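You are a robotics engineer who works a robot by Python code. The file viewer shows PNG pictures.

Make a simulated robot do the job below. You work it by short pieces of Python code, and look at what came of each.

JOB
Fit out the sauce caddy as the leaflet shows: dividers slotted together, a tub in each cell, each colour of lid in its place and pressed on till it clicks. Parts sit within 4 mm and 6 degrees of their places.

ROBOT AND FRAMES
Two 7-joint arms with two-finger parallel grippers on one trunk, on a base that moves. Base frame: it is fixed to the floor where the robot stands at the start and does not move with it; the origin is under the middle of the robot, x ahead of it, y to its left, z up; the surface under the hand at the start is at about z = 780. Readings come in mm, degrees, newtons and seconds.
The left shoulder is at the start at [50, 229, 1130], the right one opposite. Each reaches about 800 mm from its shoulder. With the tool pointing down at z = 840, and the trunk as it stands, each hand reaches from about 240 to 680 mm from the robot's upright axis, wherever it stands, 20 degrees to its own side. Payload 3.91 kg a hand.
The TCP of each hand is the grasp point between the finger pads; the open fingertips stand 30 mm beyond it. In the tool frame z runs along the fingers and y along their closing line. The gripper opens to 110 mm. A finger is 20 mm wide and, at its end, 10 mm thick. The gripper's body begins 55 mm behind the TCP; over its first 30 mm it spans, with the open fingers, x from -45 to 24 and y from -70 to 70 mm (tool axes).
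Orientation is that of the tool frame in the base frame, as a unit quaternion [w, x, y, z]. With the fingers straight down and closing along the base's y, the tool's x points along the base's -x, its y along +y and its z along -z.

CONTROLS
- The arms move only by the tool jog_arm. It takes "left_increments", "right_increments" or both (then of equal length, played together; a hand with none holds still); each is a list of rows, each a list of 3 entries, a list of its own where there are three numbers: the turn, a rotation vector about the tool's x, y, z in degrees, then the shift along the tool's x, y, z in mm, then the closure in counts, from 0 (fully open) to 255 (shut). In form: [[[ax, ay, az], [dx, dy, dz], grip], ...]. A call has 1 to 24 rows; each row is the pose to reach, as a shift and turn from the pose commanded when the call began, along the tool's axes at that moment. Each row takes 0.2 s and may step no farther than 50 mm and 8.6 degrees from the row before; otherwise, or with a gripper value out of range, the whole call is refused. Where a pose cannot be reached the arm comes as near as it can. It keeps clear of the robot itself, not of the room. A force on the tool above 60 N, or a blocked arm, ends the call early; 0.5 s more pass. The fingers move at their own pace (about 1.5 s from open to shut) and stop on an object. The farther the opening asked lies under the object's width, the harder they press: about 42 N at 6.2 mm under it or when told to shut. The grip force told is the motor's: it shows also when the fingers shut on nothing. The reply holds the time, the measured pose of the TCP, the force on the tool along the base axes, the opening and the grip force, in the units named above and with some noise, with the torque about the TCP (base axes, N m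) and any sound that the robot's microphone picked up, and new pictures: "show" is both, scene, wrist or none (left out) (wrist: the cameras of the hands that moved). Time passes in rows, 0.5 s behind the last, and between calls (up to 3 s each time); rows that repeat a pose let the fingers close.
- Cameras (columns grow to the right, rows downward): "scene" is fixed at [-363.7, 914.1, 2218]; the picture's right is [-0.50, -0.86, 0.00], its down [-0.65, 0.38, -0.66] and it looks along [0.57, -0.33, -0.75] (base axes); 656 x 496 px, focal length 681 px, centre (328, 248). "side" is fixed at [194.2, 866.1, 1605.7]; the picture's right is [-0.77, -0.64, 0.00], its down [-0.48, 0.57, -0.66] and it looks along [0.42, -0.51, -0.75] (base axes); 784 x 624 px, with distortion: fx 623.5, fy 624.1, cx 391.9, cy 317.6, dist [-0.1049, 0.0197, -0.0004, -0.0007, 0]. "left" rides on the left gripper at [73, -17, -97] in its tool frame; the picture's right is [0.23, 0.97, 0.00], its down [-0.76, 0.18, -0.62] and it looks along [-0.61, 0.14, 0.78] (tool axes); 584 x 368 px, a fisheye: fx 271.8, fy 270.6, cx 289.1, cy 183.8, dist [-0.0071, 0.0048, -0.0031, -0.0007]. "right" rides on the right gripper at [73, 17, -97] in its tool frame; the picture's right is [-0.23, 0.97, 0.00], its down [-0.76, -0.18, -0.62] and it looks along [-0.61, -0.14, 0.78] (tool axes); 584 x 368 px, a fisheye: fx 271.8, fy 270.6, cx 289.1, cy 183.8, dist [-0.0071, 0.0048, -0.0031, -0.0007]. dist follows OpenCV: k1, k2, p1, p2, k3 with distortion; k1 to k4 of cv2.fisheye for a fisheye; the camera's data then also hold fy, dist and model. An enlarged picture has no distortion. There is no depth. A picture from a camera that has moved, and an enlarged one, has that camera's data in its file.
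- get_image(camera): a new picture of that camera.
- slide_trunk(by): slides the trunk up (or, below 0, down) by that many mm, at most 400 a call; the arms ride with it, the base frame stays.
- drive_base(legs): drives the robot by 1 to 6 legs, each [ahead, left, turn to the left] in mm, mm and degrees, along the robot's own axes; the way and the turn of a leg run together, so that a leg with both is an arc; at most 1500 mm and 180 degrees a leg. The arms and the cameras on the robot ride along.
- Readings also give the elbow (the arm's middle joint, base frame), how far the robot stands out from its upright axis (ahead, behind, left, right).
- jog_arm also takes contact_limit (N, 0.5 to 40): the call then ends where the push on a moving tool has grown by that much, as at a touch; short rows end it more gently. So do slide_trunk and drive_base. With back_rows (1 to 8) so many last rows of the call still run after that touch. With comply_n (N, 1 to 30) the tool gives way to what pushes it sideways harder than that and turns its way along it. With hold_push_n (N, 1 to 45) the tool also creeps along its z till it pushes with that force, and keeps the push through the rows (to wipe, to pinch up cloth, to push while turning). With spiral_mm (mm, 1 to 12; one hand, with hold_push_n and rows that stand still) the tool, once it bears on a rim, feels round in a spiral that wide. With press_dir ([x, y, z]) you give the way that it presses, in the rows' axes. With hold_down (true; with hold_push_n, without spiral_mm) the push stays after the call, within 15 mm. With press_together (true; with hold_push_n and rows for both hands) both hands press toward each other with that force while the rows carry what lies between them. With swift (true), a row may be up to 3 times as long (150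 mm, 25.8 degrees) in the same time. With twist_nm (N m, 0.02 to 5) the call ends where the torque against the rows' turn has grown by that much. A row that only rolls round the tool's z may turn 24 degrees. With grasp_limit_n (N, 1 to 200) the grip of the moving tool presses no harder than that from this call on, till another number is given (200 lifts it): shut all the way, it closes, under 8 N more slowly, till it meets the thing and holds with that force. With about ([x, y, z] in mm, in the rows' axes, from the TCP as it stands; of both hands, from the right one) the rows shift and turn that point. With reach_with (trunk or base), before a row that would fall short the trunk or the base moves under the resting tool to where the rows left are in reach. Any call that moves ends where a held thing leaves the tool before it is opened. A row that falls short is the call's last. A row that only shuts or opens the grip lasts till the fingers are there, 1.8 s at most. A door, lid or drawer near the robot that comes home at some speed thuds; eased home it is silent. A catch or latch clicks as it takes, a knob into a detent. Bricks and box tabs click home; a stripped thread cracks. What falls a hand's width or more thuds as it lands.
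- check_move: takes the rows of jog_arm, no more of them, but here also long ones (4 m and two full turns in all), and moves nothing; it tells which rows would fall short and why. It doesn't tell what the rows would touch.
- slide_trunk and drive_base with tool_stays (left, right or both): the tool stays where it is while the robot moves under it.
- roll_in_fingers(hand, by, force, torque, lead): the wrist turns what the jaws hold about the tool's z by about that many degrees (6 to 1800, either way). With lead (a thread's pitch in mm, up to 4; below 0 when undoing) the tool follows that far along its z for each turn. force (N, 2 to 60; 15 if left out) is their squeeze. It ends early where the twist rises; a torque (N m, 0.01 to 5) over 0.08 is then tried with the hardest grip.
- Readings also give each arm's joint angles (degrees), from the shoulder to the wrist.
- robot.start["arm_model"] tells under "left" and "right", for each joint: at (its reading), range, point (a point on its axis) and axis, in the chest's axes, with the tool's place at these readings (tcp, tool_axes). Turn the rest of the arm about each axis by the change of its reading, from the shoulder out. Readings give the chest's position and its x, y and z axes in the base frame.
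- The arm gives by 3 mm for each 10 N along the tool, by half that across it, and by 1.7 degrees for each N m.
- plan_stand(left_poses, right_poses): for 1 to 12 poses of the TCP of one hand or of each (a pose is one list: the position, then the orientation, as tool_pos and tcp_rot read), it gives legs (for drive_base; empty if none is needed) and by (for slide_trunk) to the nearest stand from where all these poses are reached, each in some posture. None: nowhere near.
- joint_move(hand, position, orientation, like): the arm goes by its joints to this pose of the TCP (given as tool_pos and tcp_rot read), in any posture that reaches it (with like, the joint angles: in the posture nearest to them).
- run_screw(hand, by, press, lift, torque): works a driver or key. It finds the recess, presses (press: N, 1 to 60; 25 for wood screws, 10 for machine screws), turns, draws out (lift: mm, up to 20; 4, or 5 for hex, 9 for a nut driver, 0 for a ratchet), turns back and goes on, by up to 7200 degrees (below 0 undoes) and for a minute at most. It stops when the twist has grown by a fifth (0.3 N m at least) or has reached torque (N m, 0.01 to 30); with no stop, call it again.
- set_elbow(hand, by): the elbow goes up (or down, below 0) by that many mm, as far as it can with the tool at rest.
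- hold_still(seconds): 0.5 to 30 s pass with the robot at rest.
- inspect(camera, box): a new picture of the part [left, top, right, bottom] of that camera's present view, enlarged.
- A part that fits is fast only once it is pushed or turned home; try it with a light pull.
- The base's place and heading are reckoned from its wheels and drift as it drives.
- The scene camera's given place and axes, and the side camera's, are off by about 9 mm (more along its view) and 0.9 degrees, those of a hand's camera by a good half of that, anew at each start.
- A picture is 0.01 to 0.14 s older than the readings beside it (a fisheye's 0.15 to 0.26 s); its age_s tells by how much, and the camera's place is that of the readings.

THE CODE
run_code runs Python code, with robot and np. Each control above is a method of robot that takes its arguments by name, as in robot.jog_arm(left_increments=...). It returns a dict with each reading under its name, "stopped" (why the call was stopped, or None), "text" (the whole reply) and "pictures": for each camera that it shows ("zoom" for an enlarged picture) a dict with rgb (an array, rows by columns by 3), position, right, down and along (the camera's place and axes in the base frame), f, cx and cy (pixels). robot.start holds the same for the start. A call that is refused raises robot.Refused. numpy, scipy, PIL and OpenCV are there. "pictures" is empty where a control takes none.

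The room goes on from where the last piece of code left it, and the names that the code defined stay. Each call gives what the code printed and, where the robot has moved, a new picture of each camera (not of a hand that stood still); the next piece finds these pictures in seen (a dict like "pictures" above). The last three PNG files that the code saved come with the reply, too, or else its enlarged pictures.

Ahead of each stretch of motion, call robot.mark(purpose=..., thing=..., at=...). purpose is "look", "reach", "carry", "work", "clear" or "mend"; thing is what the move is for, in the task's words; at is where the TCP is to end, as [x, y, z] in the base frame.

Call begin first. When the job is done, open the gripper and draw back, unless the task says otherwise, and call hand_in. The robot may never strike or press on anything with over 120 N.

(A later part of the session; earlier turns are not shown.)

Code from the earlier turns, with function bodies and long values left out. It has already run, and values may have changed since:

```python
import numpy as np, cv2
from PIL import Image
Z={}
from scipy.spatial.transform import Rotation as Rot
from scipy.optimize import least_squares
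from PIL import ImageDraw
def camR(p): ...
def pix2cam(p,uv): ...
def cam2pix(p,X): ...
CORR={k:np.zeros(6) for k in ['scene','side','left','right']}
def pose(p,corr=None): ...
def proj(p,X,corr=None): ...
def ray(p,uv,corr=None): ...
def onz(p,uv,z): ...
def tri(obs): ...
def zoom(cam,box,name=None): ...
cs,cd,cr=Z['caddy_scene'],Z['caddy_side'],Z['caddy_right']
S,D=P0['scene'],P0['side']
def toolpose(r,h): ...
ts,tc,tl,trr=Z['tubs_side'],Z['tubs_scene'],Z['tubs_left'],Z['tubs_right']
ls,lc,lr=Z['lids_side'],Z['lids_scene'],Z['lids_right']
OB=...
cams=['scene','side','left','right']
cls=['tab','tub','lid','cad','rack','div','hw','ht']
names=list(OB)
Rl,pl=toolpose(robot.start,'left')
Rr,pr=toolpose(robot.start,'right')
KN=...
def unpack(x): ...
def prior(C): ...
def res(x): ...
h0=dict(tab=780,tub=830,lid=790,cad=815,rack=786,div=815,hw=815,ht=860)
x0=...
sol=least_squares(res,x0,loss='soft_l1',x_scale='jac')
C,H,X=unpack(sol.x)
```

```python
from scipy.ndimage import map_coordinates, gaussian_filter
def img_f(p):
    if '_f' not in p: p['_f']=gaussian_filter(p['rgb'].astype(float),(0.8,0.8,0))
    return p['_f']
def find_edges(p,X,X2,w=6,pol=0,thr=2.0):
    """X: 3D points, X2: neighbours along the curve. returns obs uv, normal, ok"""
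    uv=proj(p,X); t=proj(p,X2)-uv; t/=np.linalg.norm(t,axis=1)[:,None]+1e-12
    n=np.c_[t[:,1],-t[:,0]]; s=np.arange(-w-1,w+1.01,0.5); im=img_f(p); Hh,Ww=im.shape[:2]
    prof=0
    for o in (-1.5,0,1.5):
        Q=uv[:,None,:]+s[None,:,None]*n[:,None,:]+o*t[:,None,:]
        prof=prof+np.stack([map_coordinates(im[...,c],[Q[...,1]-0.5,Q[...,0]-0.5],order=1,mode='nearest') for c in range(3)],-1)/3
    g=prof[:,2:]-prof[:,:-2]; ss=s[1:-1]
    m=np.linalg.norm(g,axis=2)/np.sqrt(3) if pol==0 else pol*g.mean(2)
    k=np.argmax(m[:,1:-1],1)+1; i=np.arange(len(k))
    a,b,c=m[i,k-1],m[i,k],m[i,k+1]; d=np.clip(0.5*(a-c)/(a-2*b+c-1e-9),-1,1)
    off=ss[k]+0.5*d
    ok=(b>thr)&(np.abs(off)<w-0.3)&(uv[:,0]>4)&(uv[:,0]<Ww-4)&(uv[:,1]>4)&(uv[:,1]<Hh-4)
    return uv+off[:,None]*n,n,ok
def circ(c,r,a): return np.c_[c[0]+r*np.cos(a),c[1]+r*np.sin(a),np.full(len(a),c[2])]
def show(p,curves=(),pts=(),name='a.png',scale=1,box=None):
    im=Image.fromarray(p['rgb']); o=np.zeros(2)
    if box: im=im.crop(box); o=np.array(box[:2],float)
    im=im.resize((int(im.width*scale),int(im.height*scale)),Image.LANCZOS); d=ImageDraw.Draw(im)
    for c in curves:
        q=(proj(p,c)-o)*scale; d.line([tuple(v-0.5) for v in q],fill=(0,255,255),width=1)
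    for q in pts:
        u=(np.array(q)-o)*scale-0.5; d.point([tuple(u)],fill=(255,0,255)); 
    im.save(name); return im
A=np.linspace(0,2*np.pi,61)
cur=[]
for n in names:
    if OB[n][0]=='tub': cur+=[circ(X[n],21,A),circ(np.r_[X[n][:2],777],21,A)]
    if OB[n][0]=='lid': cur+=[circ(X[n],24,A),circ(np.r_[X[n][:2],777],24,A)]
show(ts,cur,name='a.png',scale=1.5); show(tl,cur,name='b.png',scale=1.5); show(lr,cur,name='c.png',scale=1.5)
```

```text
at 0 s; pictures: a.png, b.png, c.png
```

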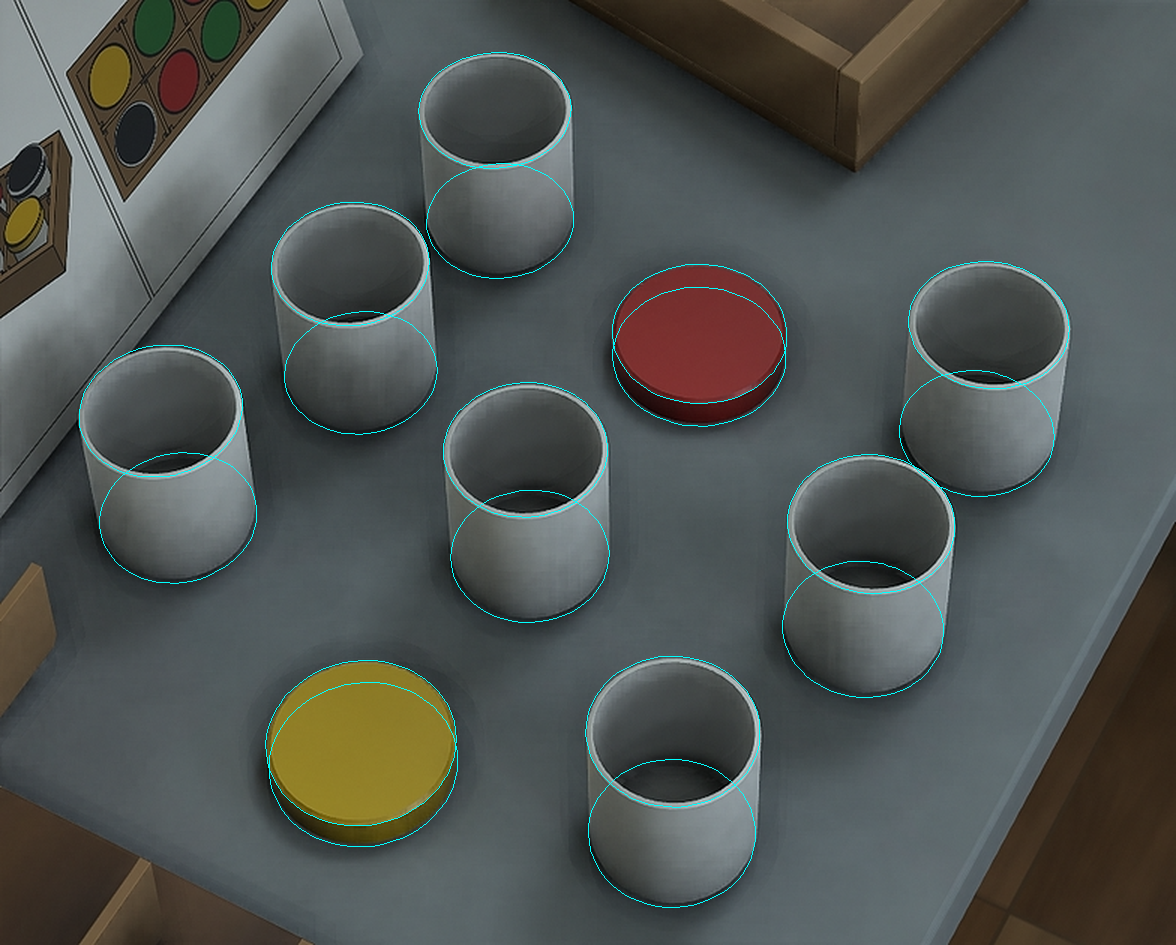

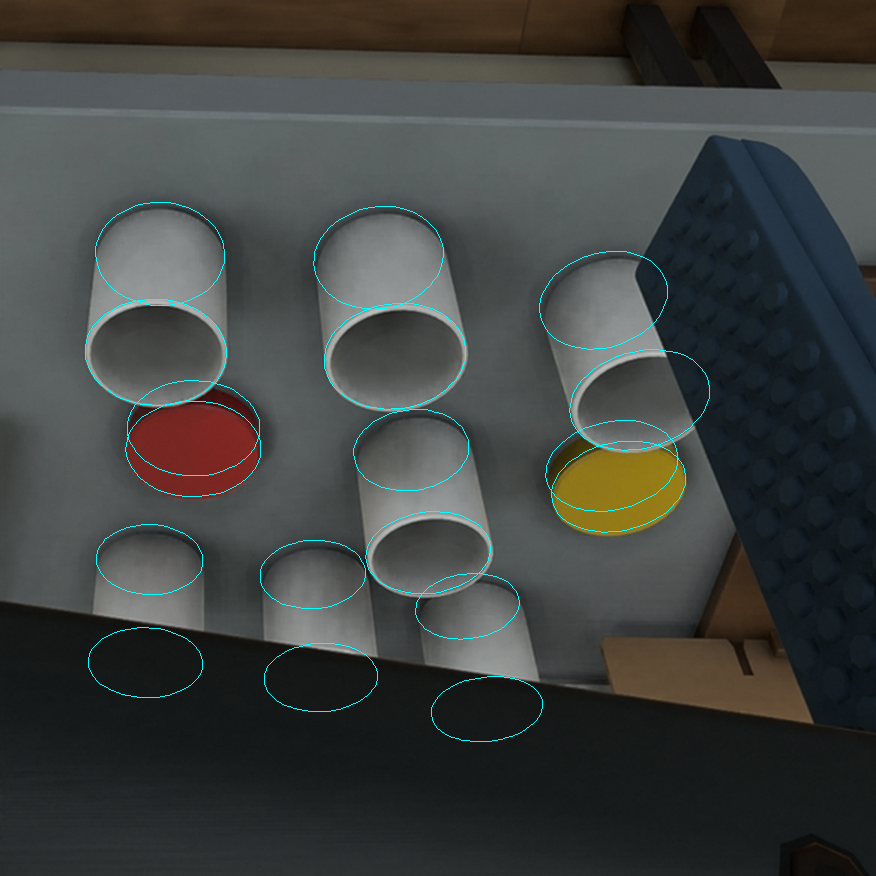

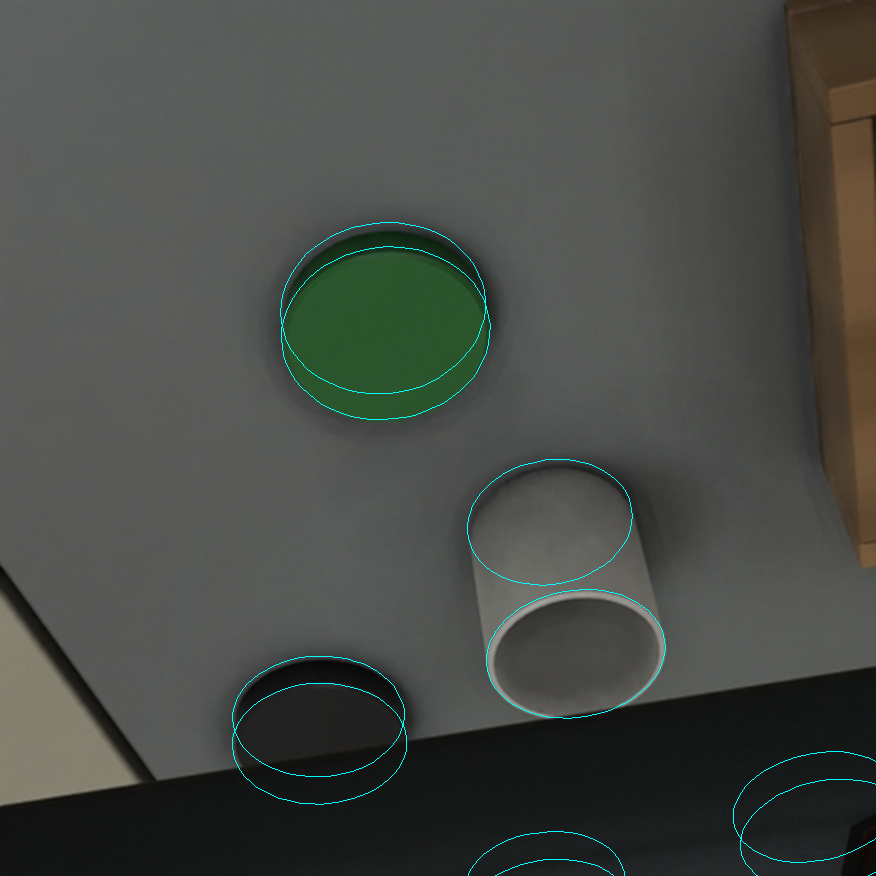

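```python
Z['cad_s1']=zoom('side',[370,245,470,335],'a.png')
Z['div_s']=zoom('side',[262,435,382,555],'b.png')
Z['han_s']=zoom('side',[190,392,320,532],'c.png')
```

```text
at 0 s; pictures: a.png, b.png, c.png
```

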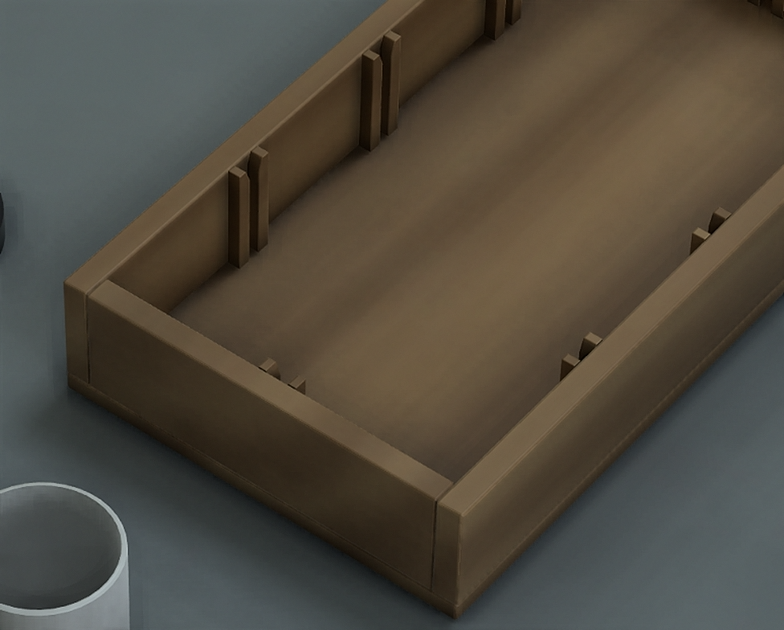

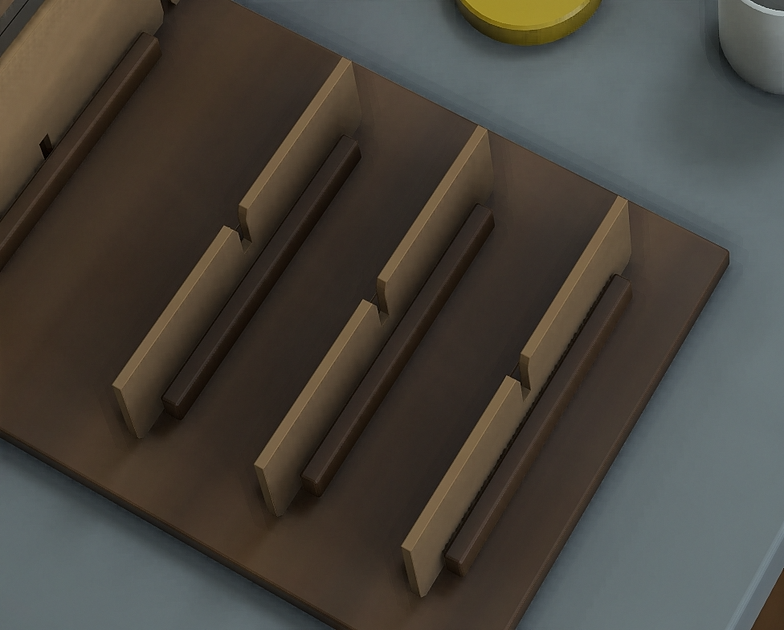

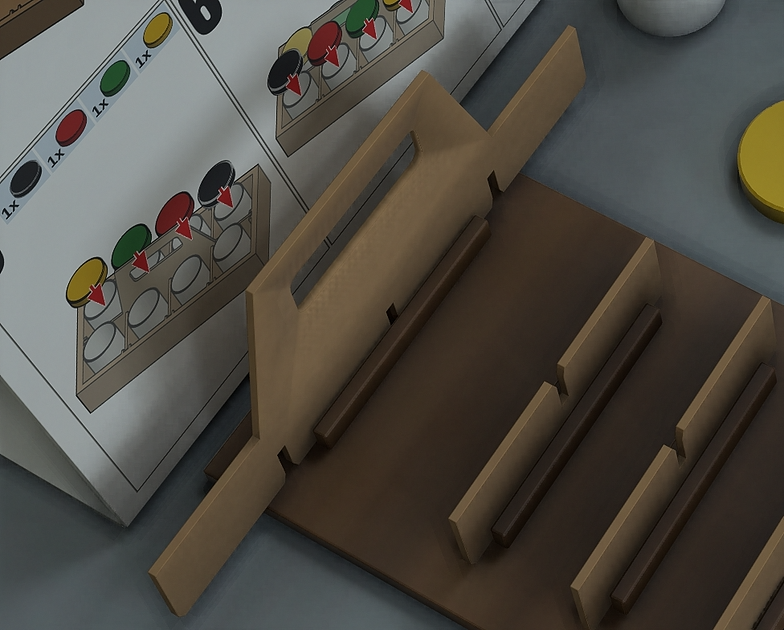

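```python
class Fit:
    def __init__(s): s.p={}; s.sig={}; s.mu={}; s.F=[]; s.PT=[]
    def par(s,n,v,sig=50): s.p[n]=float(v); s.mu[n]=float(v); s.sig[n]=sig
    def cam(s,c,mu=None,sig=None):
        sg=sig or ((0.6,6) if c in('scene','side') else (0.33,3.3))
        for i in range(6):
            s.par(f'{c}{i}',CORR[c][i],np.radians(sg[0]) if i<3 else sg[1]); s.mu[f'{c}{i}']=0. if mu is None else mu[i]
    def corr(s,P,p):
        c=p.get('ckey',p['cam'])
        return np.array([P[f'{c}{i}'] for i in range(6)]) if c+'0' in P else CORR[p['cam']]
    def edge(s,pics,fn,pol=0,tag=''):
        for p in pics: s.F.append(dict(p=p,fn=fn,pol=pol,tag=tag))
    def point(s,p,fn,uv,sig=1.5): s.PT.append((p,fn,np.array(uv,float),sig))
    def sync(s):
        for c in CORR:
            if c+'0' in s.p: CORR[c]=np.array([s.p[f'{c}{i}'] for i in range(6)])
    def run(s,ws=(5,3,2),free=None,thr=2.0):
        free=[n for n in s.p if s.sig[n]>0] if free is None else free
        for w in ws:
            s.sync()
            for f in s.F:
                X,X2=f['fn'](s.p,f['p']); f['uv'],f['n'],f['ok']=find_edges(f['p'],X,X2,w,f['pol'],thr)
            def res(x):
                P=dict(s.p); P.update(zip(free,x)); r=[[(P[n]-s.mu[n])/s.sig[n] for n in free]]
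                ca={}
                for f in s.F:
                    if not f['ok'].any(): continue
                    k=id(f['p'])
                    if k not in ca: ca[k]=pose(f['p'],s.corr(P,f['p']))
                    R,c=ca[k]; X,_=f['fn'](P,f['p'])
                    e=((cam2pix(f['p'],(X-c)@R.T)-f['uv'])*f['n']).sum(1)[f['ok']]
                    f['e']=e; r.append(np.sign(e)*np.sqrt(np.log1p((e/0.7)**2))*0.7)
                for p,fn,uv,sg in s.PT: r.append((proj(p,fn(P),s.corr(P,p))[0]-uv)/sg)
                return np.concatenate(r)
            sol=least_squares(res,[s.p[n] for n in free],x_scale='jac',max_nfev=8)
            s.p.update(zip(free,sol.x)); res(sol.x); s.sync()
        e=np.concatenate([f['e'] for f in s.F if f['ok'].any()]) if s.F else np.zeros(1)
        s.sd=dict(zip(free,np.sqrt(np.diag(np.linalg.pinv(sol.jac.T@sol.jac)))))
        print('n',len(e),'median px',round(np.median(abs(e)),2),'in1px',round((abs(e)<1).mean(),2))
    def draw(s,p,name,scale=1.5,box=None):
        fs=[f for f in s.F if f['p'] is p]
        return show(p,[f['fn'](s.p,p)[0] for f in fs],np.concatenate([f['uv'][f['ok']] for f in fs]) if fs else (),name,scale,box)
def seg(a,b,n=10,m=0.06):
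    t=np.linspace(m,1-m,n)[:,None]; X=a+(b-a)*t; return X,X+(b-a)*1e-3
def arc(c,r,p,side,n=12,half=75):
    cp=p['position']; a0=np.arctan2(cp[1]-c[1],cp[0]-c[0])+(np.pi if side=='far' else 0)
    a=a0+np.radians(np.linspace(-half,half,n)); return circ(c,r,a),circ(c,r,a+1e-3)
def frame(P,k):
    a=np.radians(P[k+'a']); c,s_=np.cos(a),np.sin(a); o=np.array([P[k+'x'],P[k+'y']])
    return lambda u,v,z: np.array([o[0]+c*u-s_*v,o[1]+s_*u+c*v,z])
F=Fit()
for c in cams: F.cam(c)
F.par('T',779.5,3); F.par('tubz',825.4); F.par('tubr',21); F.par('tubri',19.5); F.par('lidz',787.4); F.par('lidr',23.7);F.par('lidrt',23.2)
tubs=[n for n in names if OB[n][0]=='tub']; lids=[n for n in names if OB[n][0]=='lid']
for n in tubs+lids:
    F.par(n+'x',X[n][0]); F.par(n+'y',X[n][1]); pics=[p for p,_ in OB[n][1]]
    if n in tubs:
        F.edge(pics,lambda P,p,n=n:arc([P[n+'x'],P[n+'y'],P['tubz']],P['tubr'],p,'far',16,100),pol=0)
        F.edge(pics,lambda P,p,n=n:arc([P[n+'x'],P[n+'y'],P['tubz']],P['tubri'],p,'near',16,100),pol=0)
    else:
        F.edge(pics,lambda P,p,n=n:arc([P[n+'x'],P[n+'y'],P['lidz']],P['lidrt'],p,'far',14,80))
        if n[0]!='k': F.edge(pics,lambda P,p,n=n:arc([P[n+'x'],P[n+'y'],P['T']],P['lidr'],p,'near',12,80))
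# caddy: u along +x, v along +y
F.par('cx',661.2); F.par('cy',181); F.par('ca',0.9); F.par('cW',125); F.par('cL',241); F.par('cz',817); F.par('cw',8)
def ced(su0,sv0,su1,sv1,inner=False,z='cz'):
    def fn(P,p):
        f=frame(P,'c'); w=P['cW']/2-inner*P['cw']; l=P['cL']/2-inner*P['cw']
        return seg(f(su0*w,sv0*l,P[z]),f(su1*w,sv1*l,P[z]),14)
    return fn
cs1=Z['cad_s1']
F.edge([cs,cd,cs1,ls],ced(1,-1,1,1)); F.edge([cd,ls],ced(-1,-1,1,-1))
F.edge([cd,cs1,cs],ced(-1,-1,-1,1,True)); F.edge([cd,cs1,cs],ced(-1,1,1,1,True))
F.edge([cd,cs1,cs,cr],ced(-1,-1,-1,1)); F.edge([cd,cs1,cs,cr],ced(-1,1,1,1)); F.edge([cr],ced(-1,-1,1,-1))
F.edge([cd,cs,cs1],ced(1,-1,1,1,True)); F.edge([cd,cr],ced(-1,-1,1,-1,True)); F.edge([cr],ced(-1,1,1,1,True))
for p,Xk,uv in KN: F.point(p,lambda P,Xk=Xk:Xk,uv,5)
for n in names:
    if OB[n][0] in('rack','div','hw','ht'):
        F.par(n+'x',X[n][0]); F.par(n+'y',X[n][1]); F.par(OB[n][0]+'z',X[n][2])
        for p,uv in OB[n][1]:
            if not(n=='hR' and p is tl): F.point(p,lambda P,n=n:[P[n+'x'],P[n+'y'],P[OB[n][0]+'z']],uv)
import time; t0=time.time(); F.run((3,2)); print(time.time()-t0)
print({k:(round(v,2),round(F.sd[k],2)) for k,v in F.p.items()})
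F.draw(cd,'a.png'); F.draw(cr,'b.png'); F.draw(ts,'c.png')
```

```text
n 1570 median px 0.11 in1px 0.98
54.920440435409546
{'scene0': (np.float64(0.01), np.float64(0.0)), 'scene1': (np.float64(0.01), np.float64(0.0)), 'scene2': (np.float64(-0.01), np.float64(0.0)), 'scene3': (np.float64(-2.48), np.float64(2.84)), 'scene4': (np.float64(-1.98), np.float64(2.21)), 'scene5': (np.float64(4.53), np.float64(4.11)), 'side0': (np.float64(0.0), np.float64(0.0)), 'side1': (np.float64(0.01), np.float64(0.0)), 'side2': (np.float64(-0.0), np.float64(0.0)), 'side3': (np.float64(-2.36), np.float64(1.84)), 'side4': (np.float64(-3.2), np.float64(1.19)), 'side5': (np.float64(-7.83), np.float64(2.45)), 'left0': (np.float64(-0.01), np.float64(0.0)), 'left1': (np.float64(0.0), np.float64(0.0)), 'left2': (np.float64(0.0), np.float64(0.0)), 'left3': (np.float64(2.32), np.float64(1.59)), 'left4': (np.float64(0.15), np.float64(1.19)), 'left5': (np.float64(5.94), np.float64(1.24)), 'right0': (np.float64(0.0), np.float64(0.0)), 'right1': (np.float64(0.0), np.float64(0.0)), 'right2': (np.float64(0.0), np.float64(0.0)), 'right3': (np.float64(-1.3), np.float64(1.79)), 'right4': (np.float64(4.41), np.float64(1.16)), 'right5': (np.float64(-2.23), np.float64(1.47)), 'T': (np.float64(778.66), np.float64(1.78)), 'tubz': (np.float64(826.57), np.float64(1.66)), 'tubr': (np.float64(20.9), np.float64(0.07)), 'tubri': (np.float64(19.39), np.float64(0.07)), 'lidz': (np.float64(787.86), np.float64(1.76)), 'lidr': (np.float64(23.7), np.float64(0.13)), 'lidrt': (np.float64(23.64), np.float64(0.12)), 't1x': (np.float64(662.34), np.float64(1.42)), 't1y': (np.float64(378.83), np.float64(1.53)), 't2x': (np.float64(656.0), np.float64(1.46)), 't2y': (np.float64(444.11), np.float64(1.52)), 't3x': (np.float64(660.61), np.float64(1.55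)), 't3y': (np.float64(510.86), np.float64(1.54)), 't4x': (np.float64(580.44), np.float64(1.31)), 't4y': (np.float64(459.51), np.float64(1.46)), 't5x': (np.float64(513.66), np.float64(1.08)), 't5y': (np.float64(351.18), np.float64(1.43)), 't6x': (np.float64(498.99), np.float64(1.12)), 't6y': (np.float64(420.75), np.float64(1.41)), 't7x': (np.float64(498.49), np.float64(1.21)), 't7y': (np.float64(499.1), np.float64(1.43)), 't0x': (np.float64(732.11), np.float64(1.53)), 't0y': (np.float64(-6.11), np.float64(2.06)), 'r2x': (np.float64(588.79), np.float64(1.28)), 'r2y': (np.float64(379.2), np.float64(1.48)), 'y2x': (np.float64(572.01), np.float64(1.41)), 'y2y': (np.float64(533.71), np.float64(1.5)), 'g2x': (np.float64(658.91), np.float64(1.39)), 'g2y': (np.float64(-35.9), np.float64(2.07)), 'k2x': (np.float64(787.71), np.float64(1.76)), 'k2y': (np.float64(-78.05), np.float64(2.29)), 'r1x': (np.float64(874.19), np.float64(1.96)), 'r1y': (np.float64(-26.09), np.float64(2.28)), 'g1x': (np.float64(858.5), np.float64(1.9)), 'g1y': (np.float64(55.54), np.float64(2.12)), 'y1x': (np.float64(838.55), np.float64(1.84)), 'y1y': (np.float64(152.27), np.float64(1.94)), 'k1x': (np.float64(789.54), np.float64(1.74)), 'k1y': (np.float64(287.27), np.float64(1.74)), 'cx': (np.float64(660.84), np.float64(1.31)), 'cy': (np.float64(181.27), np.float64(1.69)), 'ca': (np.float64(1.1), np.float64(0.13)), 'cW': (np.float64(126.71), np.float64(0.4)), 'cL': (np.float64(240.81), np.float64(0.71)), 'cz': (np.float64(818.14), np.float64(1.68)), 'cw': (np.float64(7.64), np.float64(0.06)), 'rackNLx': (np.float64(436.46), np.float64(1.56)), 'rackNLy': (np.float64(701.04), np.float64(1.68)), 'rackz': (np.float64(786.9), np.float64(1.98)), 'rackNRx': (np.float64(464.65), np.float64(1.45)), 'rackNRy': (np.float64(565.99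), np.float64(1.59)), 'd1Lx': (np.float64(462.82), np.float64(1.55)), 'd1Ly': (np.float64(691.86), np.float64(1.67)), 'divz': (np.float64(820.99), np.float64(1.81)), 'd2Lx': (np.float64(506.28), np.float64(1.63)), 'd2Ly': (np.float64(701.51), np.float64(1.7)), 'd3Lx': (np.float64(550.62), np.float64(1.75)), 'd3Ly': (np.float64(710.16), np.float64(1.74)), 'd1Rx': (np.float64(485.09), np.float64(1.47)), 'd1Ry': (np.float64(585.45), np.float64(1.59)), 'd2Rx': (np.float64(529.65), np.float64(1.56)), 'd2Ry': (np.float64(594.37), np.float64(1.62)), 'd3Rx': (np.float64(573.3), np.float64(1.66)), 'd3Ry': (np.float64(603.58), np.float64(1.65)), 'hRx': (np.float64(652.75), np.float64(3.34)), 'hRy': (np.float64(562.39), np.float64(2.24)), 'hwz': (np.float64(823.29), np.float64(4.83)), 'hLx': (np.float64(607.4), np.float64(3.24)), 'hLy': (np.float64(780.96), np.float64(1.93)), 'htRx': (np.float64(638.17), np.float64(3.55)), 'htRy': (np.float64(629.78), np.float64(2.15)), 'htz': (np.float64(888.12), np.float64(4.93)), 'htLx': (np.float64(620.83), np.float64(3.5)), 'htLy': (np.float64(715.14), np.float64(1.97))}
at 0 s; pictures: a.png, b.png, c.png
```

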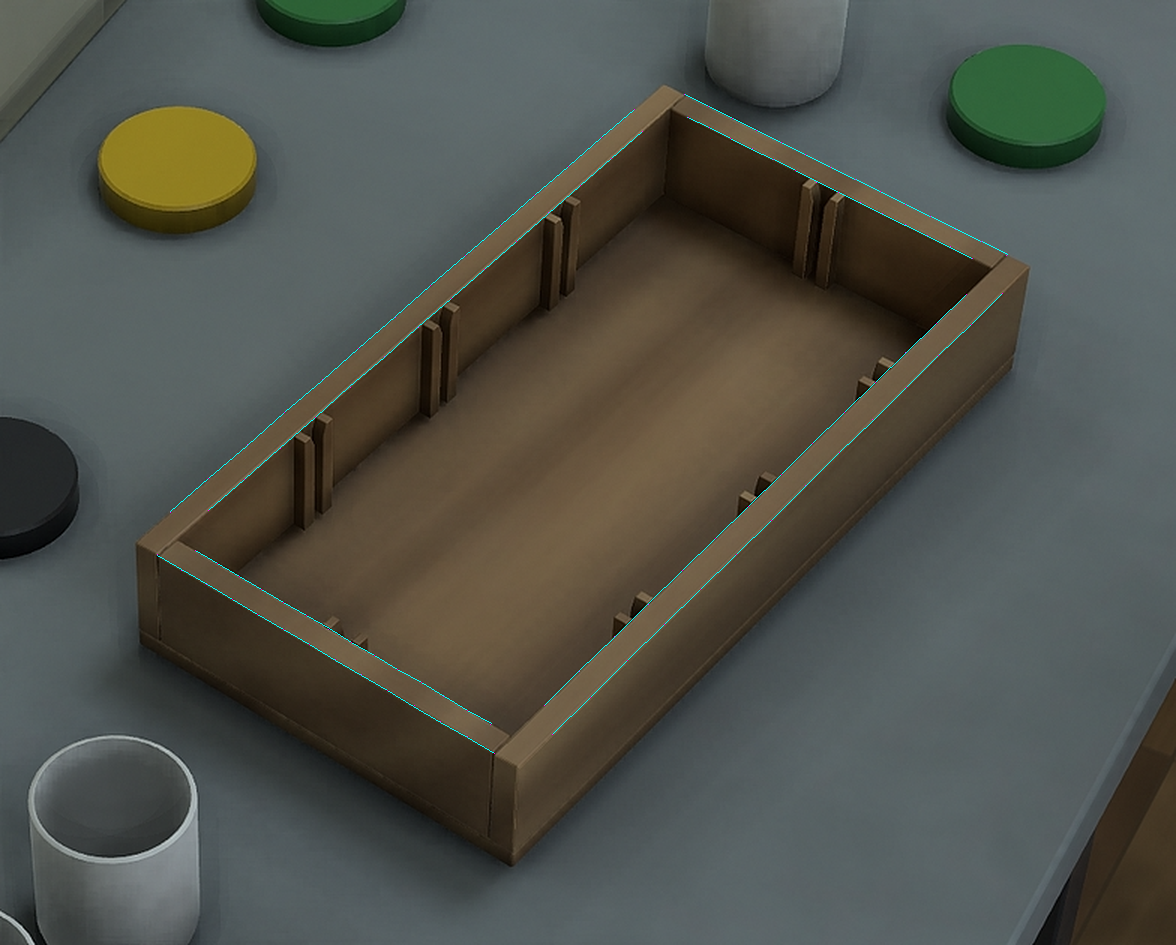

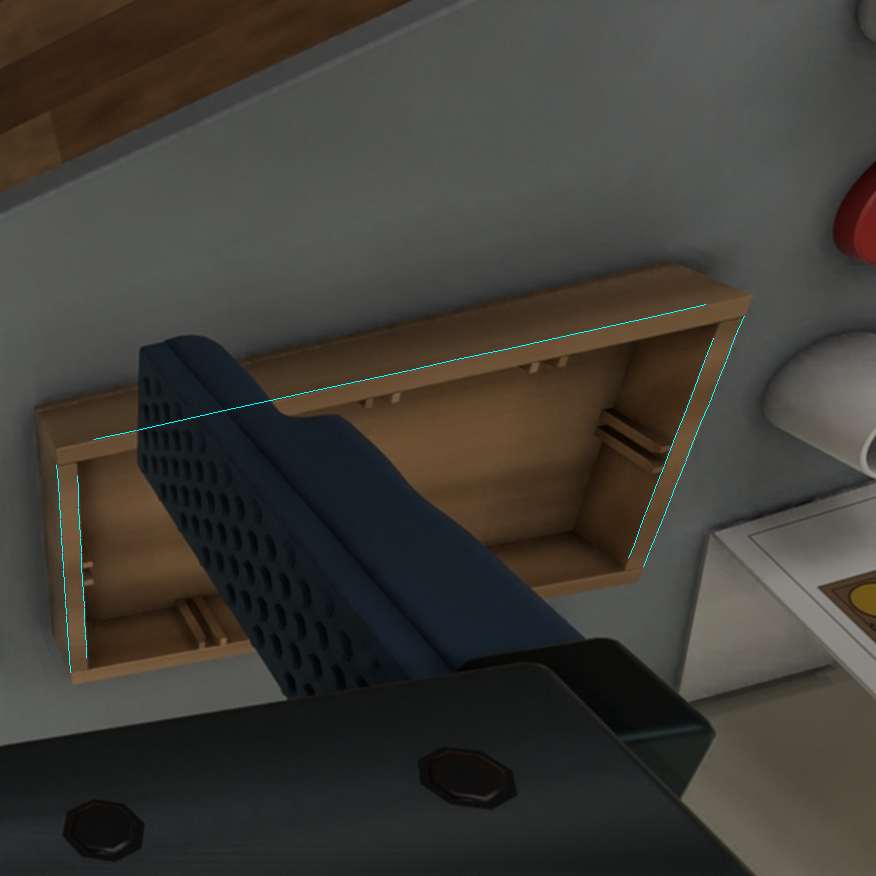

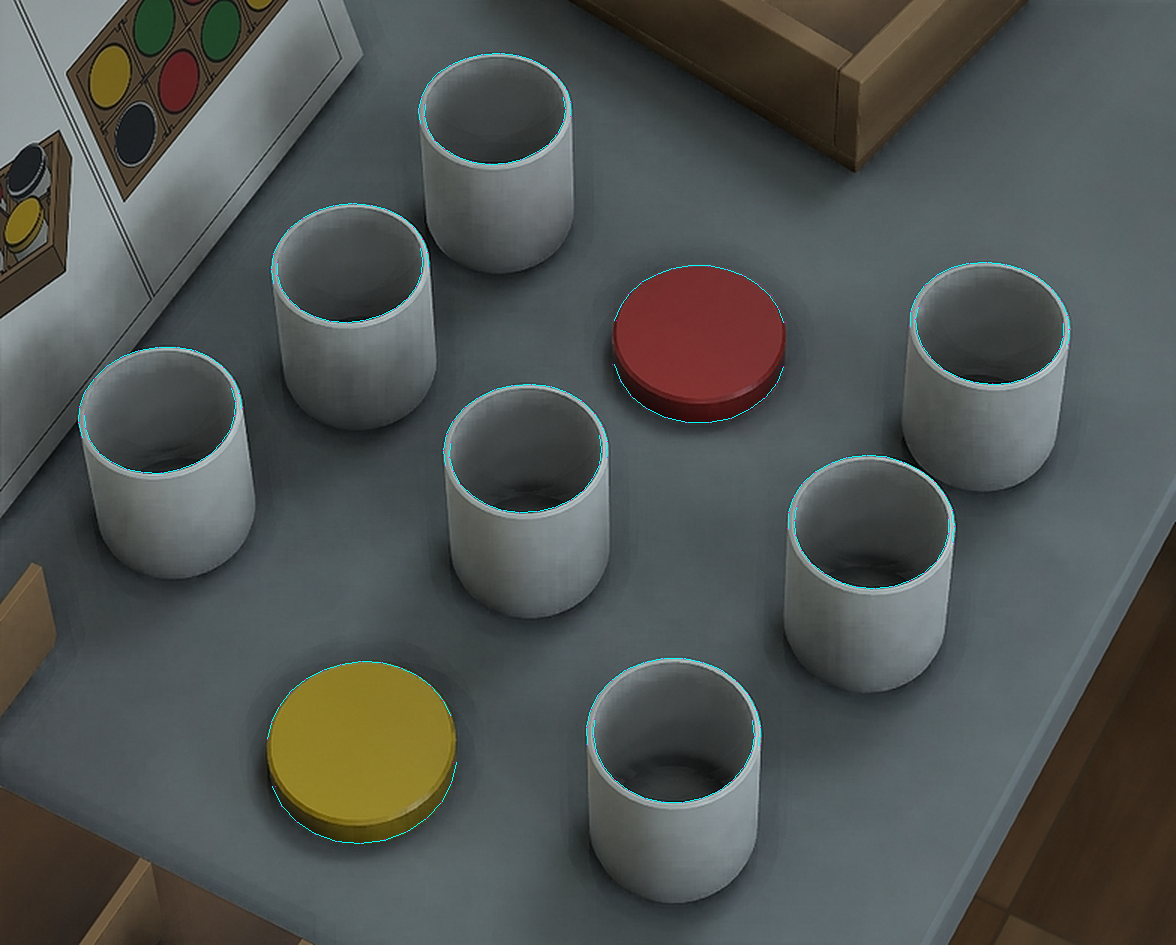

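```python
P=F.p
def onplane(p,uv,o,n):
    c,d=ray(p,uv); return c+d*(((np.array(o)-c)@n)/(d@n))[:,None]
fc=frame(P,'c'); ca=np.radians(P['ca']); cu=np.array([np.cos(ca),np.sin(ca),0]); cv=np.array([-np.sin(ca),np.cos(ca),0]); co=fc(0,0,0)
def loc(X,o,u,v): X=np.atleast_2d(X)-o; return np.c_[X@u,X@v,X[:,2]]
print('near wall face',loc(onplane(cs1,[(462,515),(461,608),(457,618)],fc(-P['cW']/2,0,0),cu),co,cu,cv))
print('left wall face',loc(onplane(cs1,[(66,283),(68,378),(70,387),(88,296),(90,384)],fc(0,P['cL']/2,0),cv),co,cu,cv))
# far-wall ribs, on plane 4 mm inside the wall
for d in (4,5):
  print('ribs',d,loc(onplane(cs1,[(240,176),(247,171),(240,267),(249,261),(261,158),(268,152),(259,251),(268,245),(373,59),(371,151),(393,42),(390,135)],fc(P['cW']/2-8-d,0,0),cu),co,cu,cv))
print('rib root',loc(onplane(cs1,[(229,170),(229,262),(251,152),(362,54),(361,146)],fc(P['cW']/2-8,0,0),cu),co,cu,cv))
# dividers
ds=Z['div_s']
d1L=np.array([P['d1Lx'],P['d1Ly'],0]); d1R=np.array([P['d1Rx'],P['d1Ry'],0]); dv=(d1L-d1R); print('len',np.linalg.norm(dv)); dv/=np.linalg.norm(dv); du=np.array([dv[1],-dv[0],0]); do=(d1L+d1R)/2
print('rack yaw',np.degrees(np.arctan2(du[1],du[0])))
print('d1 top',loc(onz(ds,[(402,545),(412,550),(620,197),(628,201),(508,377),(517,381),(522,356),(530,360)],P['divz']),do,du,dv))
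print('d1 near face',loc(onplane(ds,[(412,550),(414,583),(423,597),(628,201),(633,250),(628,266),(523,401),(531,389),(517,381),(530,360)],do-2*du,du),do,du,dv))
print('d2 top',loc(onz(ds,[(254,463),(263,468),(478,126),(487,130)],P['divz']),do,du,dv))
print('d3 top',loc(onz(ds,[(112,385),(121,390),(344,58),(352,62)],P['divz']),do,du,dv))
hs=Z['han_s']; ho=np.array([(P['hLx']+P['hRx'])/2,(P['hLy']+P['hRy'])/2,0]); print('handle',loc(ho,do,du,dv))
for off in (150,152,154):
  print('h near face',off,loc(onplane(hs,[(157,577),(167,602),(181,616),(575,28),(586,72),(583,90),(256,295),(429,74),(262,440),(493,136),(297,311),(417,157),(412,131),(289,465),(283,447),(394,302),(494,171)],do+off*du,du),do,du,dv).round(1).tolist())
print('rails',loc(onz(ds,[(446,562),(462,569),(616,274),(632,281)],P['rackz']+10),do,du,dv))
# leaflet, table
for n,a,b in [('leaf top left',(141,240),(78,365)),('leaf top right',(286,157),(291,166)),('leaf bot right',(310,250),(347,314)),('leaf bot left',(184,337),(195,507)),('table far right',(404,149),(415,156)),('table near right',(500,215),(576,208)),('table far left',(137,321),(108,512))]:
    print(n,*tri([(S,a),(D,b)]))
print('table near edge',onz(D,[(560,245),(470,430),(360,615)],779))
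```

```text
near wall face [[-63.36 120.87 819.28]
 [-63.36 118.75 782.22]
 [-63.36 120.25 779.73]]
left wall face [[ 62.52 120.4  818.27]
 [ 63.14 120.4  782.39]
 [ 62.56 120.4  779.33]
 [ 55.22 120.4  818.25]
 [ 55.57 120.4  785.2 ]]
ribs 4 [[ 51.36  63.52 819.65]
 [ 51.36  60.61 819.24]
 [ 51.36  63.39 785.8 ]
 [ 51.36  59.55 785.02]
 [ 51.36  54.76 819.5 ]
 [ 51.36  51.82 819.45]
 [ 51.36  55.28 785.43]
 [ 51.36  51.41 784.65]
 [ 51.36   6.83 819.82]
 [ 51.36   6.29 785.4 ]
 [ 51.36  -1.95 819.63]
 [ 51.36  -2.25 785.02]]
ribs 5 [[ 50.36  64.78 821.22]
 [ 50.36  61.87 820.81]
 [ 50.36  64.64 787.44]
 [ 50.36  60.81 786.67]
 [ 50.36  56.03 821.08]
 [ 50.36  53.1  821.03]
 [ 50.36  56.55 787.07]
 [ 50.36  52.69 786.29]
 [ 50.36   8.2  821.39]
 [ 50.36   7.66 787.05]
 [ 50.36  -0.57 821.2 ]
 [ 50.36  -0.86 786.66]]
rib root [[ 55.36  63.11 819.05]
 [ 55.36  63.07 784.89]
 [ 55.36  53.92 818.61]
 [ 55.36   6.41 819.  ]
 [ 55.36   5.51 784.29]]
len 108.71109986664206
rack yaw 11.82284862113327
d1 top [[  2.58  54.79 820.99]
 [ -0.34  54.67 820.99]
 [  1.82 -54.62 820.99]
 [ -0.7  -54.62 820.99]
 [  2.05   3.94 820.99]
 [ -0.6    3.77 820.99]
 [  1.81  -2.77 820.99]
 [ -0.62  -2.81 820.99]]
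d1 near face [[ -2.    56.35 826.79]
 [ -2.    58.22 809.22]
 [ -2.    56.18 794.87]
 [ -2.   -52.67 825.56]
 [ -2.   -53.34 795.26]
 [ -2.   -50.24 791.04]
 [ -2.     4.21 810.92]
 [ -2.     0.16 810.36]
 [ -2.     5.5  825.9 ]
 [ -2.    -1.07 825.82]]
d2 top [[ 47.74  54.79 820.99]
 [ 44.95  54.8  820.99]
 [ 47.34 -54.62 820.99]
 [ 44.49 -54.75 820.99]]
d3 top [[ 92.51  54.95 820.99]
 [ 89.62  54.95 820.99]
 [ 91.88 -54.88 820.99]
 [ 89.19 -54.88 820.99]]
handle [[159.57   0.33   0.  ]]
h near face 150 [[150.0, 115.7, 839.6], [150.0, 116.9, 823.9], [150.0, 115.4, 810.1], [150.0, -102.3, 840.6], [150.0, -103.0, 812.3], [150.0, -99.7, 805.4], [150.0, 49.1, 901.3], [150.0, -35.9, 902.7], [150.0, 66.8, 839.5], [150.0, -54.3, 840.2], [150.0, 38.6, 874.2], [150.0, -21.8, 874.4], [150.0, -23.0, 888.0], [150.0, 62.1, 813.3], [150.0, 61.4, 824.6], [150.0, 4.6, 823.9], [150.0, -50.7, 823.4]]
h near face 152 [[152.0, 114.8, 835.5], [152.0, 116.0, 819.7], [152.0, 114.5, 805.8], [152.0, -104.4, 836.4], [152.0, -105.1, 808.1], [152.0, -101.7, 801.1], [152.0, 47.8, 897.5], [152.0, -37.6, 898.9], [152.0, 65.7, 835.3], [152.0, -56.1, 836.1], [152.0, 37.3, 870.3], [152.0, -23.5, 870.4], [152.0, -24.7, 884.1], [152.0, 60.9, 809.0], [152.0, 60.2, 820.4], [152.0, 3.1, 819.7], [152.0, -52.4, 819.2]]
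h near face 154 [[154.0, 113.9, 831.4], [154.0, 115.1, 815.5], [154.0, 113.6, 801.5], [154.0, -106.4, 832.3], [154.0, -107.1, 803.8], [154.0, -103.7, 796.8], [154.0, 46.6, 893.7], [154.0, -39.3, 895.1], [154.0, 64.5, 831.2], [154.0, -57.9, 832.0], [154.0, 36.0, 866.4], [154.0, -25.1, 866.5], [154.0, -26.3, 880.3], [154.0, 59.8, 804.7], [154.0, 59.1, 816.2], [154.0, 1.6, 815.5], [154.0, -54.2, 815.0]]
rails [[ -2.96  46.2  796.9 ]
 [ -7.6   45.79 796.9 ]
 [ -1.85 -44.23 796.9 ]
 [ -6.79 -44.53 796.9 ]]
leaf top left [838.97 770.35 958.91] [np.float64(2.1795447880030627), np.float64(2.1795447880032737)]
leaf top right [ 813.85  373.27 1068.25] [np.float64(0.406899362532716), np.float64(0.4068993625328727)]
leaf bot right [734.46 360.37 780.84] [np.float64(0.5845464878614898), np.float64(0.5845464878615502)]
leaf bot left [668.28 767.2  750.72] [np.float64(1.0138054189299892), np.float64(1.0138054189299988)]
table far right [947.22 -99.35 780.47] [np.float64(0.533463748015567), np.float64(0.5334637480154891)]
table near right [ 567.59 -173.3   780.11] [np.float64(0.014600821250099646), np.float64(0.014600821250246178)]
table far left [671.36 860.41 887.37] [np.float64(0.08450865879553518), np.float64(0.08450865879529529)]
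table near edge [[535.56 -48.92 779.  ]
 [428.03 412.53 779.  ]
 [374.68 725.69 779.  ]]
at 0 s; pictures: none, as the robot has not moved
```

```python
print('wall foot',onz(tl,[(10,30),(400,39)],0), onz(Z['rack_left'],[(10,40),(320,48)],0))
print('knee',tri([(S,(478,428)),(D,(625,490))]), 'foot',tri([(S,(505,490)),(D,(622,590))]))
def Rz_tool(yaw,tilt=0):  # fingers down; yaw 0 = closing along y, camera on the robot's side
    return Rot.from_euler('z',yaw,degrees=True).as_matrix()@np.diag([-1.,1,-1])@Rot.from_euler('y',tilt,degrees=True).as_matrix()
def quat(R):
    q=Rot.from_matrix(R).as_quat(); return [float(q[3]),float(q[0]),float(q[1]),float(q[2])]
def PZ(x,y,z,yaw): return [float(x),float(y),float(z)]+quat(Rz_tool(yaw))
Lp=[PZ(474,639,835,-78),PZ(562,657,835,-78),PZ(630,672,900,-78),PZ(661,124,835,1),PZ(661,181,900,-89),PZ(689,95,850,1),PZ(660,511,845,0),PZ(498,499,845,0),PZ(514,351,845,0),PZ(661,124,930,1)]
Rp=[PZ(874,-26,813,12),PZ(858,55,813,12),PZ(838,152,813,12),PZ(790,287,813,12),PZ(788,-78,813,0),PZ(659,-36,813,0),PZ(689,267,860,1),PZ(632,267,860,1),PZ(632,95,860,1)]
r=robot.plan_stand(left_poses=Lp,right_poses=Rp); print(r['text'])
AM=robot.start['arm_model']
def fk(h,q):
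    m=AM[h]; R=np.eye(3); t=np.zeros(3); pts=[]; axs=[]
    for i in range(7):
        p=np.array(m['point'][i]); a=np.array(m['axis'][i]); a=a/np.linalg.norm(a)
        pts.append(R@p+t); axs.append(R@a)
        Ri=Rot.from_rotvec(a*np.radians(q[i]-m['at'][i])).as_matrix()
        t=R@(p-Ri@p)+t; R=R@Ri
    return R@np.array(m['tool_axes']).T, R@np.array(m['tcp'])+t, np.array(pts), np.array(axs)
for h in AM:
    R,t,pts,_=fk(h,AM[h]['at']); print(h,t,np.linalg.norm(pts[3]-pts[1]),np.linalg.norm(pts[5]-pts[3]),np.linalg.norm(t-pts[5]))
    q=list(AM[h]['at']); 
    for e in (2,20,40): q[3]=e; pts=fk(h,q)[2]; print(e,np.linalg.norm(pts[5]-pts[1]))
Z['rw']=zoom('side',[570,0,730,130],'a.png'); Z['body']=zoom('scene',[440,250,656,496],'b.png')
```

```text
wall foot [[880.87 267.79   0.  ]
 [768.88 801.96   0.  ]] [[ 776.53  763.81    0.  ]
 [ 672.18 1269.16    0.  ]]
knee (array([190.42, 135.28, 424.39]), [np.float64(4.619648497285369), np.float64(4.619648497285515)]) foot (array([77.89, 87.78, 41.8 ]), [np.float64(50.790069891840844), np.float64(50.790069891841)])
legs: [[300.0, 150.0, 0.0], [0.0, 0.0, 15.0]]
by: -100.0
left [324.8 318.9 -94.7] 310.6465676617078 300.7334035320986 190.00002631578766
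2 610.6755021164845
20 607.7484096393565
40 586.965190888237
right [479.7 -26.2 -80. ] 310.66242128715857 300.72635401640474 190.00002631578766
2 610.6842514656588
20 607.7572687899634
40 586.9739384359216
at 0 s; pictures: scene, side, a.png, b.png
```

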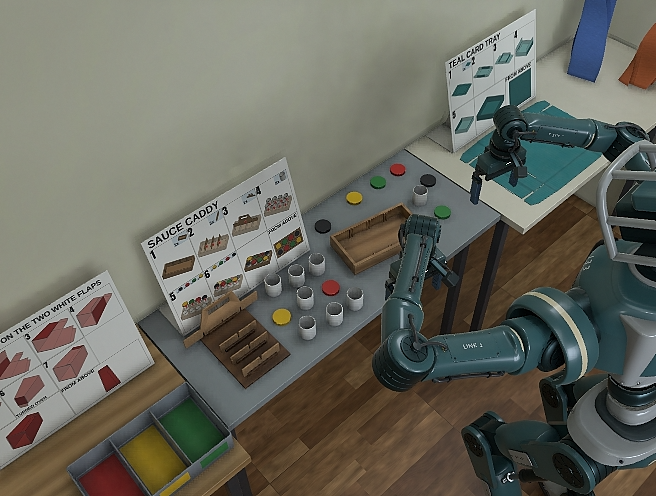

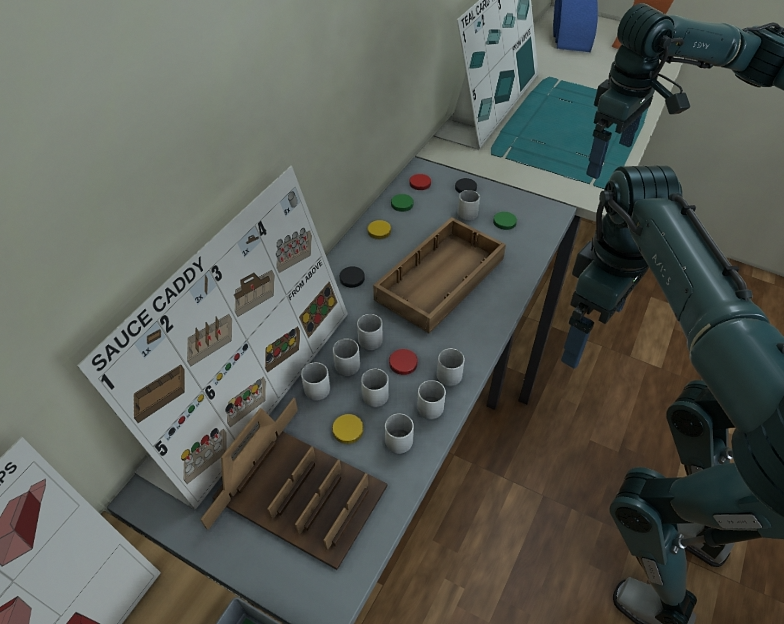

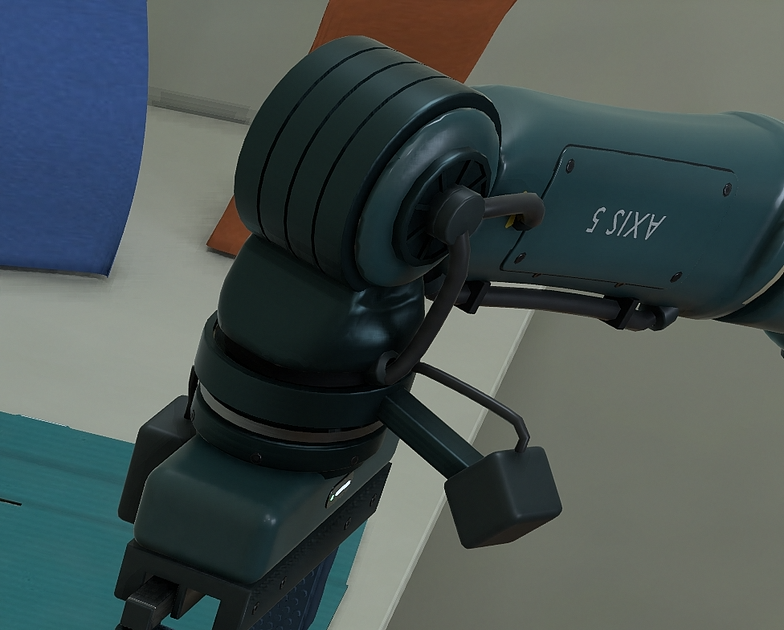

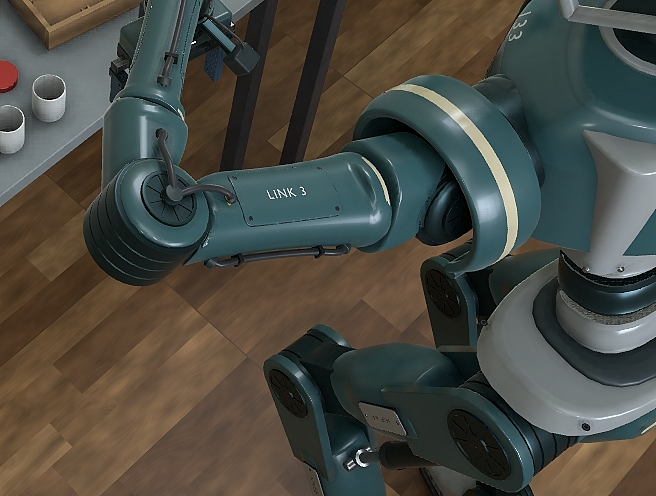

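```python
Z['div_c']=zoom('scene',[212,312,292,386]); Z['han_c']=zoom('scene',[180,280,266,352]); dc,hc=Z['div_c'],Z['han_c']
Z['cad_c1']=zoom('scene',[326,198,412,280]); Z['cad_s2']=zoom('side',[410,212,512,300])
G=Fit()
for i,(u,n) in enumerate([(1.0,'d1'),(46.1,'d2'),(90.8,'d3')]):
    c=do+du*u; G.par(n+'x',c[0]); G.par(n+'y',c[1]); G.par(n+'a',11.8)
G.par('dz',821); G.par('dt',3); G.par('dl',109.5); G.par('dh',33)
def ded(n,su,v0,v1):
    def fn(P,p):
        f=frame(P,n); return seg(f(su*P['dt']/2,v0*P['dl']/2,P['dz']),f(su*P['dt']/2,v1*P['dl']/2,P['dz']),8,0.1)
    return fn
def dend(n,su,sv,z0=1,z1=14):
    def fn(P,p):
        f=frame(P,n); return seg(f(su*P['dt']/2,sv*P['dl']/2,P['dz']-z0),f(su*P['dt']/2,sv*P['dl']/2,P['dz']-z1),5,0.1)
    return fn
rl=Z['rack_left']
for n in ('d1','d2','d3'):
    G.edge([ds,dc],ded(n,1,-1,-0.08)); G.edge([ds,dc],ded(n,1,0.08,1))
    G.edge([ds,dc],dend(n,1,1)); G.edge([ds,dc],dend(n,-1,-1))
for n in ('d1','d2'):
    G.edge([rl],ded(n,1,0.3,1)); G.edge([rl],dend(n,-1,1))
    G.edge([ds],ded(n,-1,-1,-0.08)); G.edge([ds],ded(n,-1,0.08,1))
G.run((3,2)); print({k:(round(float(v),2),round(float(G.sd[k]),2)) for k,v in G.p.items()})
G.draw(ds,'a.png'); G.draw(dc,'b.png'); Image.fromarray(hc['rgb']).save('c.png')
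```

```text
n 205 median px 0.08 in1px 0.98
{'d1x': (474.96, 0.09), 'd1y': (639.04, 0.11), 'd1a': (11.71, 0.07), 'd2x': (519.0, 0.1), 'd2y': (648.18, 0.11), 'd2a': (11.7, 0.07), 'd3x': (563.05, 0.12), 'd3y': (657.27, 0.12), 'd3a': (11.7, 0.09), 'dz': (820.77, 0.2), 'dt': (3.0, 0.07), 'dl': (109.8, 0.15), 'dh': (33.0, 50.0)}
at 0 s; pictures: a.png, b.png, c.png
```

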